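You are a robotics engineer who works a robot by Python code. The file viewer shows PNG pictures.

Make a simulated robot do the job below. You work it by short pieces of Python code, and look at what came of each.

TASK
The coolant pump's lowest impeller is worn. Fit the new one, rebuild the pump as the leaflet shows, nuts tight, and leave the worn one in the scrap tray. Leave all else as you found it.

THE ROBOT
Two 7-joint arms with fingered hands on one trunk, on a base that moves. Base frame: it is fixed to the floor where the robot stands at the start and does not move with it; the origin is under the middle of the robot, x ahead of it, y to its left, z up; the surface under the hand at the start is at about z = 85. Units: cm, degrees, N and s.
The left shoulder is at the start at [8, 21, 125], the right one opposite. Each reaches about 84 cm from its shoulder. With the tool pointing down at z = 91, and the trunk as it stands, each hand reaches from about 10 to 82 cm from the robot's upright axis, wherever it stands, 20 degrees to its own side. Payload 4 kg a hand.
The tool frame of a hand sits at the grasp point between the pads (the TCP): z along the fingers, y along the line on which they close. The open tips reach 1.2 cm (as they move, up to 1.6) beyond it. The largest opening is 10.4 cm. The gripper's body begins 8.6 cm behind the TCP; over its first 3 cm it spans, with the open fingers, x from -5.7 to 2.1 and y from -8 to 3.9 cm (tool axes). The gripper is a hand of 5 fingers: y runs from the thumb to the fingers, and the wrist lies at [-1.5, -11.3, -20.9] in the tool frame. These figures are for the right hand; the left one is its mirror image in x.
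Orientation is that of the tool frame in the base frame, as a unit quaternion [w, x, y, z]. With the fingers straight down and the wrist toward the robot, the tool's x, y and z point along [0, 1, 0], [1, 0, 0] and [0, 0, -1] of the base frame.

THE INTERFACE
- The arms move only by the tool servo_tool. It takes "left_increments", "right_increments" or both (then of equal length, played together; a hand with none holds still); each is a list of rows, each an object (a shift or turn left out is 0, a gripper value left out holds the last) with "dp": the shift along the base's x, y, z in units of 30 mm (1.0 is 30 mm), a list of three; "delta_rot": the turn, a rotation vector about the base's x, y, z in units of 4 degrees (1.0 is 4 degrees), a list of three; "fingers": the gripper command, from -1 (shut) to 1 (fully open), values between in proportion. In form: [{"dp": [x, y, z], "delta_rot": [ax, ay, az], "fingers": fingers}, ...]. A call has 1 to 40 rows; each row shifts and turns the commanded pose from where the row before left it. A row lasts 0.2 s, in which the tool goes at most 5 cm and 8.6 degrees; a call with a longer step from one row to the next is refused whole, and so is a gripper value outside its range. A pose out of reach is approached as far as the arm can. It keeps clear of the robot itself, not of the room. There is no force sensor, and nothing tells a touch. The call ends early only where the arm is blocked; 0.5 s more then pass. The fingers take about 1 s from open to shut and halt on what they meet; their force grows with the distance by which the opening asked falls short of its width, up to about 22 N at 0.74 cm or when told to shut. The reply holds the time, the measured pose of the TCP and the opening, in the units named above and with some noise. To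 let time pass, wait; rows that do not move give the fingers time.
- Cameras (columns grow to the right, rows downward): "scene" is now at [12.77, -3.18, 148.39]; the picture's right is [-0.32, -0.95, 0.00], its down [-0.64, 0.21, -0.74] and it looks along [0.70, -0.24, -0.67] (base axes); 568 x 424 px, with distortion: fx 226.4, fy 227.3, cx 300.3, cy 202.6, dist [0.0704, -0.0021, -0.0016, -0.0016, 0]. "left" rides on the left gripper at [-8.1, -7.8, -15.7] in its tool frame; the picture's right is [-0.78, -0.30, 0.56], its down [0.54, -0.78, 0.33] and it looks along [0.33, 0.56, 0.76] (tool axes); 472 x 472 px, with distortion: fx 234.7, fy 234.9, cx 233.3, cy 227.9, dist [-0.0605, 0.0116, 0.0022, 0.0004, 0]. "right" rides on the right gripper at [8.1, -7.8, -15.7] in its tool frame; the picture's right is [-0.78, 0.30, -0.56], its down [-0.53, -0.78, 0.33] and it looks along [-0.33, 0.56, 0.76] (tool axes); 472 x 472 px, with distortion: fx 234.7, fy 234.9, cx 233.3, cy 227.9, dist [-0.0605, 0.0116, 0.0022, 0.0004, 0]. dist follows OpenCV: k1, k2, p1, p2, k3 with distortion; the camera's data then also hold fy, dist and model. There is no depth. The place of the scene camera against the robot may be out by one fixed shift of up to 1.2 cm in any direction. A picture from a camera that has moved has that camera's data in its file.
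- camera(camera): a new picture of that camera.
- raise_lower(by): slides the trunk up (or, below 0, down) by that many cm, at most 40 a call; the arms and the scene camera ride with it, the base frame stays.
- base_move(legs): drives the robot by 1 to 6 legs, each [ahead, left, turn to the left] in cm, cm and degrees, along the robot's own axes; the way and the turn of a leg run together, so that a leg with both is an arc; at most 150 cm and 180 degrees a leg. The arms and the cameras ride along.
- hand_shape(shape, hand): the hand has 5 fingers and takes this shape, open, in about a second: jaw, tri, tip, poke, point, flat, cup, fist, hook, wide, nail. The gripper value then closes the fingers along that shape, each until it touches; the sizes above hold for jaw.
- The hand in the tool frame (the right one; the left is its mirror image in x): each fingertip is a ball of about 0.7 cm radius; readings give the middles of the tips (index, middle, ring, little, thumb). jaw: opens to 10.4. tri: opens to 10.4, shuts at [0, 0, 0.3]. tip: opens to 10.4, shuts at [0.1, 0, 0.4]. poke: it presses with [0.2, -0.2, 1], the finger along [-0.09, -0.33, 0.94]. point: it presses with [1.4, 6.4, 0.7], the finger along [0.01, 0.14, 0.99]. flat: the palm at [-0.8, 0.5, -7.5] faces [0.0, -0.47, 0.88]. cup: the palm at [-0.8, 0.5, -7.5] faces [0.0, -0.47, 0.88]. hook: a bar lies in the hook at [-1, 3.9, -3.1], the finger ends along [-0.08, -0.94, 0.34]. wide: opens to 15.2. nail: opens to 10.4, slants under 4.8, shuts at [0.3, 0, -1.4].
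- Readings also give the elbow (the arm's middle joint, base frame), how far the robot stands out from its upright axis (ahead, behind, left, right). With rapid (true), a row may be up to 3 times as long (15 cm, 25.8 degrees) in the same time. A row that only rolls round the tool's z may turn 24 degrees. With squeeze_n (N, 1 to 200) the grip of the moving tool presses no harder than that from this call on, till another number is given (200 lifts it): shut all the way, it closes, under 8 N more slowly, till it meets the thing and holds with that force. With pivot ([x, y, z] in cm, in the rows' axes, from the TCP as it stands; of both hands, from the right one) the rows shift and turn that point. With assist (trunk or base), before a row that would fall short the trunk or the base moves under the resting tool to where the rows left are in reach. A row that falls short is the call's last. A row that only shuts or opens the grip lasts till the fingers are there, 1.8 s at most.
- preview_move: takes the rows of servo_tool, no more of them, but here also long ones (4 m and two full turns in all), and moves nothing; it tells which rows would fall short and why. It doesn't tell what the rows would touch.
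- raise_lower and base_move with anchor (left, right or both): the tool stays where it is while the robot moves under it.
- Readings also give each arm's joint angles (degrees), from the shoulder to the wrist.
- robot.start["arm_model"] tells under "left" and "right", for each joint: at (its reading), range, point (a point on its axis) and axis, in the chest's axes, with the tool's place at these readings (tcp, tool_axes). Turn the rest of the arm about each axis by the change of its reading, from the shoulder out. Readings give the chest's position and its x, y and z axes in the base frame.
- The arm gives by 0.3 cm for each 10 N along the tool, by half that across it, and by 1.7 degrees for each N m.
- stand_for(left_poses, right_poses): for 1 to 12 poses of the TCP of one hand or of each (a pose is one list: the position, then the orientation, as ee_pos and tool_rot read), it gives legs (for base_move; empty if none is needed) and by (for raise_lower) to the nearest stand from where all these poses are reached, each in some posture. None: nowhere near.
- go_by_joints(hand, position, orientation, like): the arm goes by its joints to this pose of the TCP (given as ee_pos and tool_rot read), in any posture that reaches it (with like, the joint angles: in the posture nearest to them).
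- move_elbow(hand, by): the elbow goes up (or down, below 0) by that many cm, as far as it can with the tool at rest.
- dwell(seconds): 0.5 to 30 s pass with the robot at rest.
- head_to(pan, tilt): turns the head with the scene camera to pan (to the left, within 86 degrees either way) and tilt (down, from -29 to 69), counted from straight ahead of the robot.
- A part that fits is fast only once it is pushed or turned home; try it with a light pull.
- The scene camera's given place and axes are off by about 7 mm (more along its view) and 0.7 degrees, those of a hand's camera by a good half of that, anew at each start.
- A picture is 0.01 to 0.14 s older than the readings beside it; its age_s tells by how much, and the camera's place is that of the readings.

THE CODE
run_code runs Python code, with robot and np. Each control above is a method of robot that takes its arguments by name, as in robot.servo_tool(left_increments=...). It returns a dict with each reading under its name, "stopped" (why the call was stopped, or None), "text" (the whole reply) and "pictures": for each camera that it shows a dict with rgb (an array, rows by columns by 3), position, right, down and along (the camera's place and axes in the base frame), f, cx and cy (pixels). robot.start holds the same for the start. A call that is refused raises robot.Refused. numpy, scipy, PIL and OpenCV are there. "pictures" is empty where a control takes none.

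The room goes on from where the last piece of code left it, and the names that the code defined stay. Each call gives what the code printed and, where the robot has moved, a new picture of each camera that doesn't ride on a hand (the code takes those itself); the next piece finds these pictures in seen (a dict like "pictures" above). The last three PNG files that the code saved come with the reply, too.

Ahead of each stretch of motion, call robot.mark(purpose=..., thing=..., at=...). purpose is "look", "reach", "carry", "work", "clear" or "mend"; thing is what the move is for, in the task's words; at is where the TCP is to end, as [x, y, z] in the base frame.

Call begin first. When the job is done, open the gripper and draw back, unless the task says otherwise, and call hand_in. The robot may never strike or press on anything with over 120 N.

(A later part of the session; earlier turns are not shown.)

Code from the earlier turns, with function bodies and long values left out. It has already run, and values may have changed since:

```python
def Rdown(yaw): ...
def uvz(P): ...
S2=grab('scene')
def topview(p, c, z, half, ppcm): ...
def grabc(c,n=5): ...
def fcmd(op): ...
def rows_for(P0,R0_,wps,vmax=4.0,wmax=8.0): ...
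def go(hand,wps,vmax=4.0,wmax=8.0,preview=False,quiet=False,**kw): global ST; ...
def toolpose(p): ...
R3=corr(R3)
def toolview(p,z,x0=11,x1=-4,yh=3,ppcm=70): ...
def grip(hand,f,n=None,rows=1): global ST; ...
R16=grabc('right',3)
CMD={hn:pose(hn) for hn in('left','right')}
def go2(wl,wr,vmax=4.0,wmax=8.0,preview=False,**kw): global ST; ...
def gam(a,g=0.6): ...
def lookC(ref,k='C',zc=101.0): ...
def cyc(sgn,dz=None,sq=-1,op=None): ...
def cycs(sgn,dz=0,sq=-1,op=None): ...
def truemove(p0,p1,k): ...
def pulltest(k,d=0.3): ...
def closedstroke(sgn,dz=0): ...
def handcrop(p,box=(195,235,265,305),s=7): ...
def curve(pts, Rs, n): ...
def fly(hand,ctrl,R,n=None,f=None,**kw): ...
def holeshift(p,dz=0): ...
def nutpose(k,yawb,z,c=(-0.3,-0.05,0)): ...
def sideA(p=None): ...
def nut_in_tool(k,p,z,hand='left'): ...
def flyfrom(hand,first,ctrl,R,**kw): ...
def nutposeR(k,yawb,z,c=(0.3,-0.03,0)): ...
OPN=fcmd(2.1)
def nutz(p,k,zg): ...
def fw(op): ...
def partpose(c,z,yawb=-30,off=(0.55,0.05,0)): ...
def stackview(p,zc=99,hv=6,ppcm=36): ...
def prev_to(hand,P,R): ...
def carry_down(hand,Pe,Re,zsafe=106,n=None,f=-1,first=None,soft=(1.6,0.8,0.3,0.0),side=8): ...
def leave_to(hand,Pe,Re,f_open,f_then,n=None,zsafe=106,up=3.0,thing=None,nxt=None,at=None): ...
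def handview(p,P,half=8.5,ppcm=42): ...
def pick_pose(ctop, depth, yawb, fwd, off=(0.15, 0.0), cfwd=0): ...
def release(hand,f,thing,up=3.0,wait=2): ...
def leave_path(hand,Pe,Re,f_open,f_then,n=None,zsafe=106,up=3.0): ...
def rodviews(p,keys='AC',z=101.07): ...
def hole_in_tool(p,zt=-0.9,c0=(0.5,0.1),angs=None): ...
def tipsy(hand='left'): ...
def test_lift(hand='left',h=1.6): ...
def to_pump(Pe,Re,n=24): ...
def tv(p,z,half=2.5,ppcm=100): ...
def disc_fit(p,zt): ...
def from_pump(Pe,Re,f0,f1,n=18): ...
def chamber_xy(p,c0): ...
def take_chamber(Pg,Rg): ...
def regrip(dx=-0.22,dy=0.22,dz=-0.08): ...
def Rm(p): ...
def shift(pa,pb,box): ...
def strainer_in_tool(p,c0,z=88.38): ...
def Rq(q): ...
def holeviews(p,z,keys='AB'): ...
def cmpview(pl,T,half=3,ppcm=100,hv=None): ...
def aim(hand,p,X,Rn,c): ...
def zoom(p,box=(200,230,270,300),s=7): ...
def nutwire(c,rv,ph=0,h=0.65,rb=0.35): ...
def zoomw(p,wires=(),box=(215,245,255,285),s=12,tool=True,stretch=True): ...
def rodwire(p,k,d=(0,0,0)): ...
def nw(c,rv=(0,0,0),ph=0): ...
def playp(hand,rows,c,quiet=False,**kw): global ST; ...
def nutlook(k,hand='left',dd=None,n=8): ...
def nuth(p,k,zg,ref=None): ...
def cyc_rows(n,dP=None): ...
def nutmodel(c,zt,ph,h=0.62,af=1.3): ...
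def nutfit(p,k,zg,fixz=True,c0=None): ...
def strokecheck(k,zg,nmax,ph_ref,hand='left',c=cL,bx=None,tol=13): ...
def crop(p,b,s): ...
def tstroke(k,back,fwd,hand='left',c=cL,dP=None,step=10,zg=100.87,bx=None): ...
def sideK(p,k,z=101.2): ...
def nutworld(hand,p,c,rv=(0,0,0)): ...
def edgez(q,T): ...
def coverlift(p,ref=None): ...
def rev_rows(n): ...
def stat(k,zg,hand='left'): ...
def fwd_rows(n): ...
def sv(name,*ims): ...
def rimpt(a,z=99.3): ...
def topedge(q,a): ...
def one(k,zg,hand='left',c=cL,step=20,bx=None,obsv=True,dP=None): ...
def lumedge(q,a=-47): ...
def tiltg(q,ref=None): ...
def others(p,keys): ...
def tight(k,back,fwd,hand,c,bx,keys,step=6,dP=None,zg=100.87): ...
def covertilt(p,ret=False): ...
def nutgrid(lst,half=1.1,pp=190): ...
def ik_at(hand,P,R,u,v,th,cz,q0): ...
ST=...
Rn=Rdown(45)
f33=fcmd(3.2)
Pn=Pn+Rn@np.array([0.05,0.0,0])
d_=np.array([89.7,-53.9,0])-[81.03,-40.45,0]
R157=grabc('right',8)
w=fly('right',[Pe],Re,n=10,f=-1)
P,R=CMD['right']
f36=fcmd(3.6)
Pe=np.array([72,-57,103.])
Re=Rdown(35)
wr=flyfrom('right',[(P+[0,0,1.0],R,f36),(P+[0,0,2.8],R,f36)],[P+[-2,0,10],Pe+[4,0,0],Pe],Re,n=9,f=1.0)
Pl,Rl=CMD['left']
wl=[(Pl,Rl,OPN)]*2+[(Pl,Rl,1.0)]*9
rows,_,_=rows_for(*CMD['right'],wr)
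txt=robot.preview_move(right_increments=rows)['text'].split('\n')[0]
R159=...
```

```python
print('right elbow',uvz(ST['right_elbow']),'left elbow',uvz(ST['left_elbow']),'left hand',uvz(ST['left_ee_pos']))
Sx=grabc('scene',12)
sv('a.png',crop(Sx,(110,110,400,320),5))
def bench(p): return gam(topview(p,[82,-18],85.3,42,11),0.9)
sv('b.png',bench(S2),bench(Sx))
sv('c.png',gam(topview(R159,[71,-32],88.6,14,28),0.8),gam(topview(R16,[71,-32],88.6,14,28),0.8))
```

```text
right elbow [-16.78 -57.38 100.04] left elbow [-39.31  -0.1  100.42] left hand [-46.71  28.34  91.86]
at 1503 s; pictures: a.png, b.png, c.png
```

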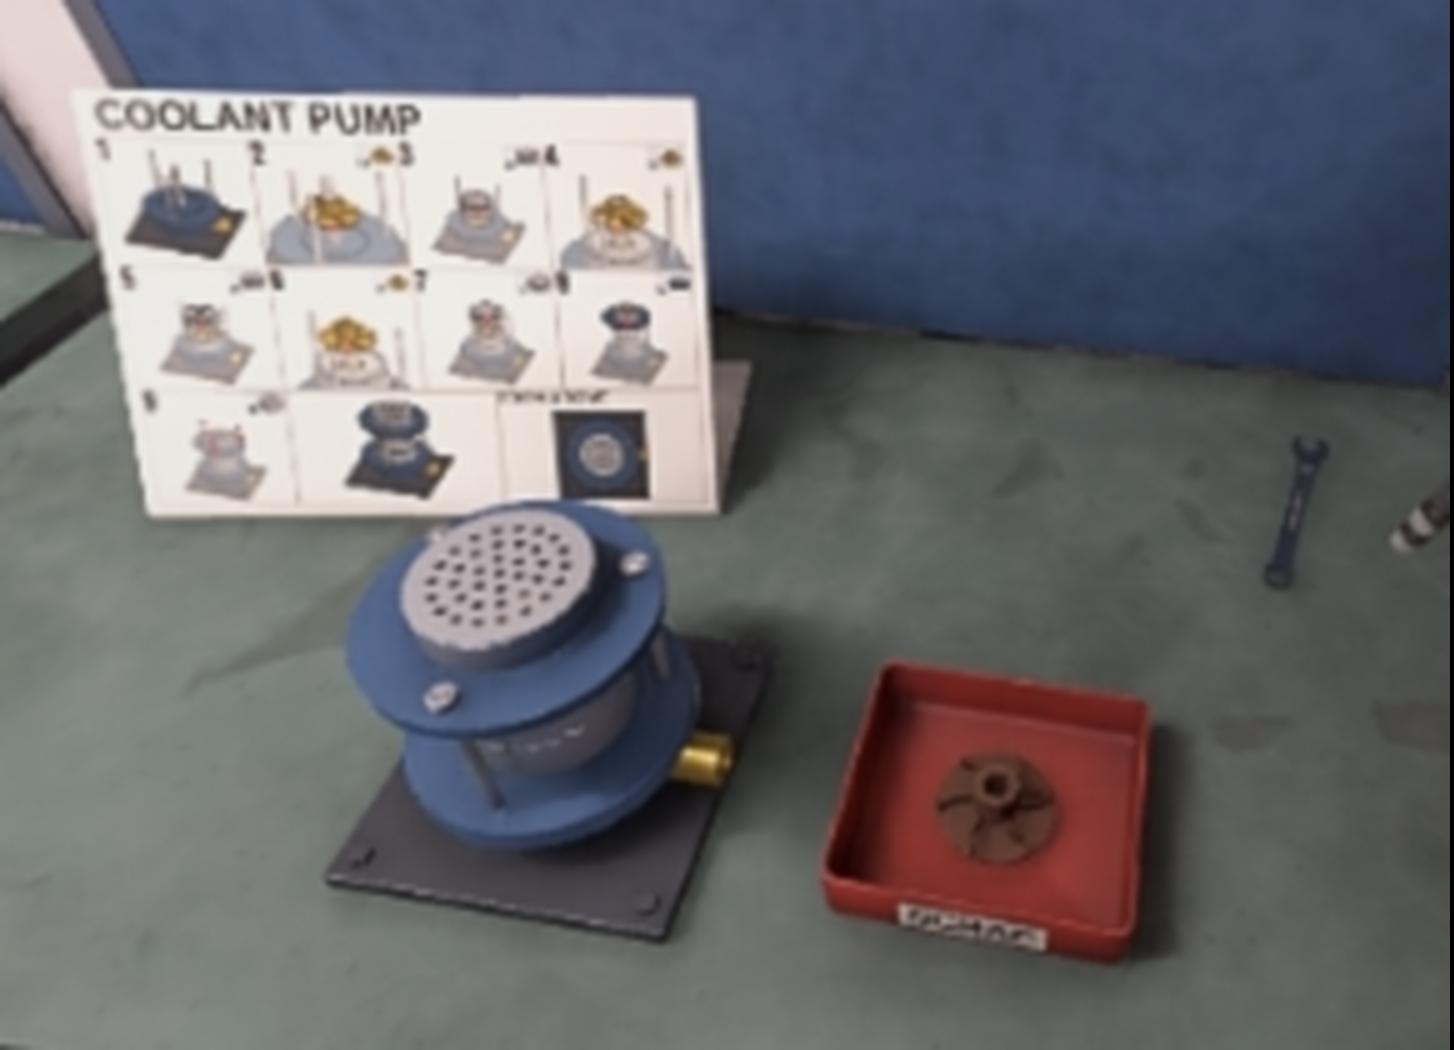

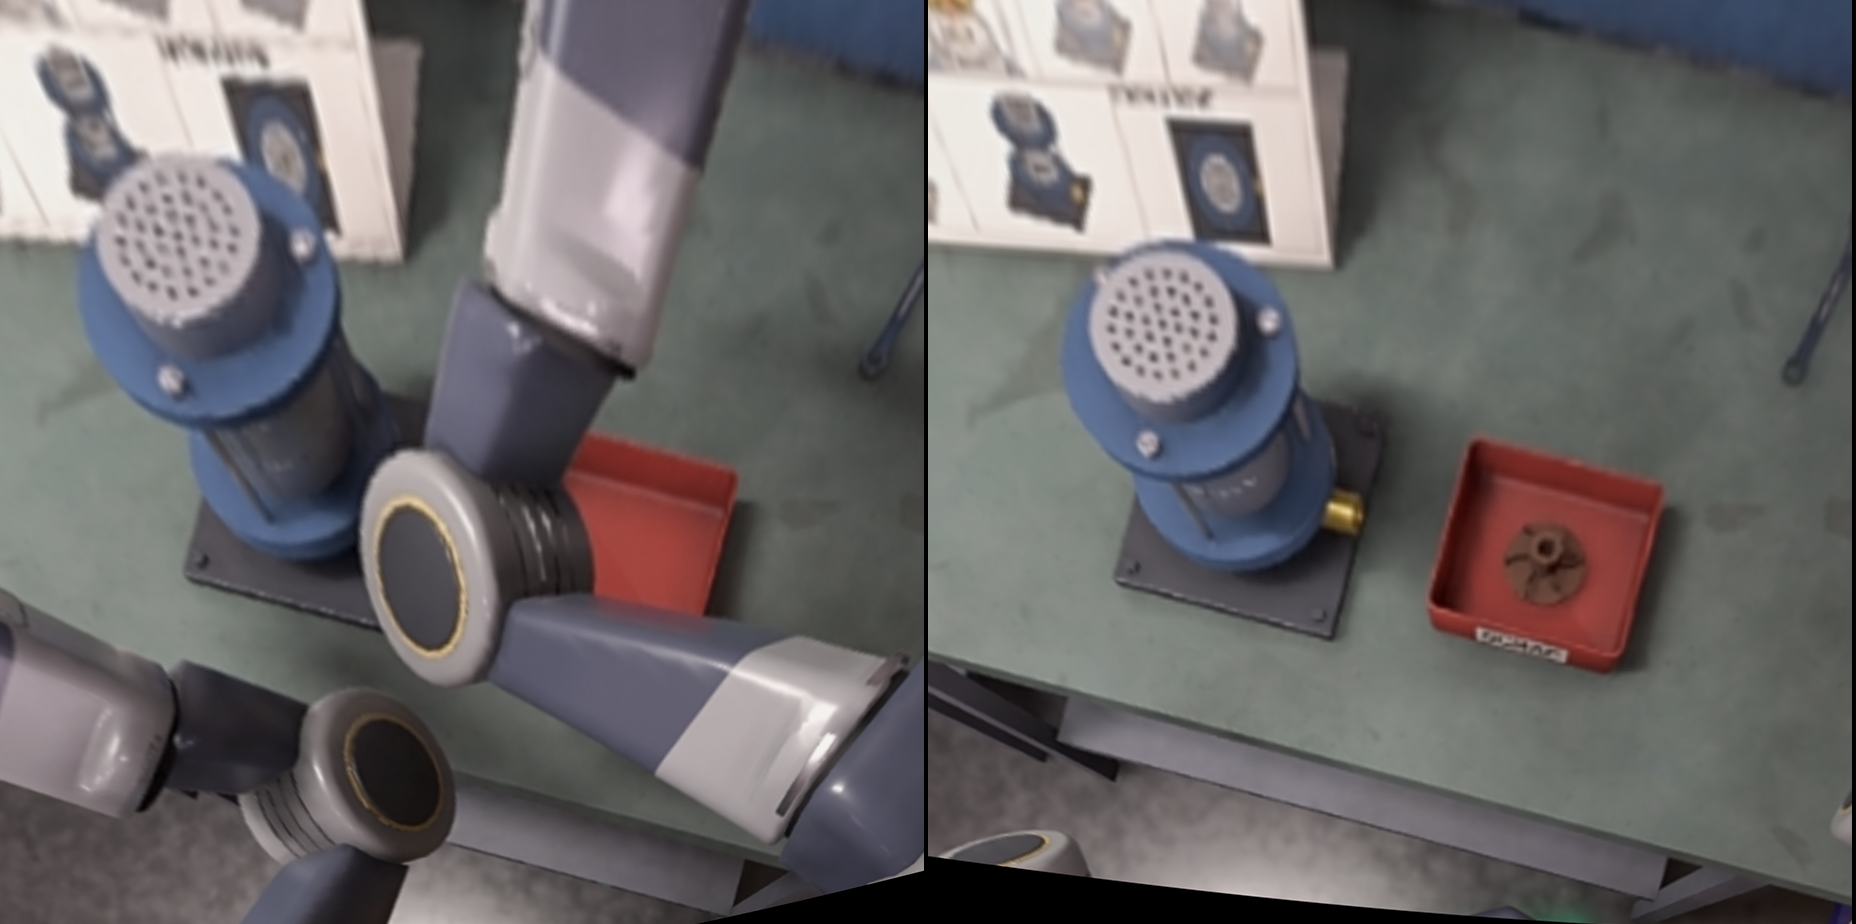

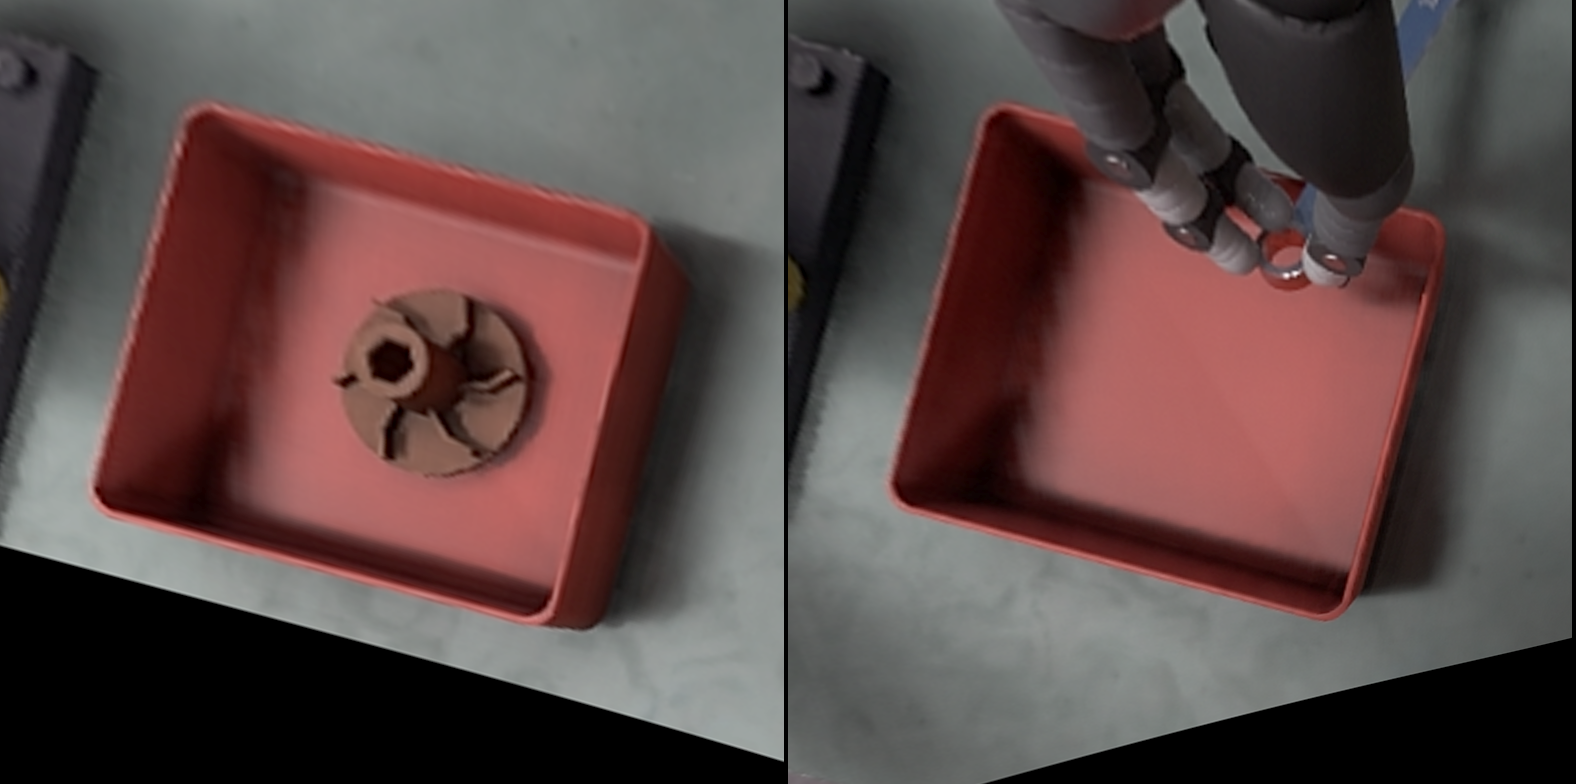

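Request:
hand_in()

```text
Handed in.
```

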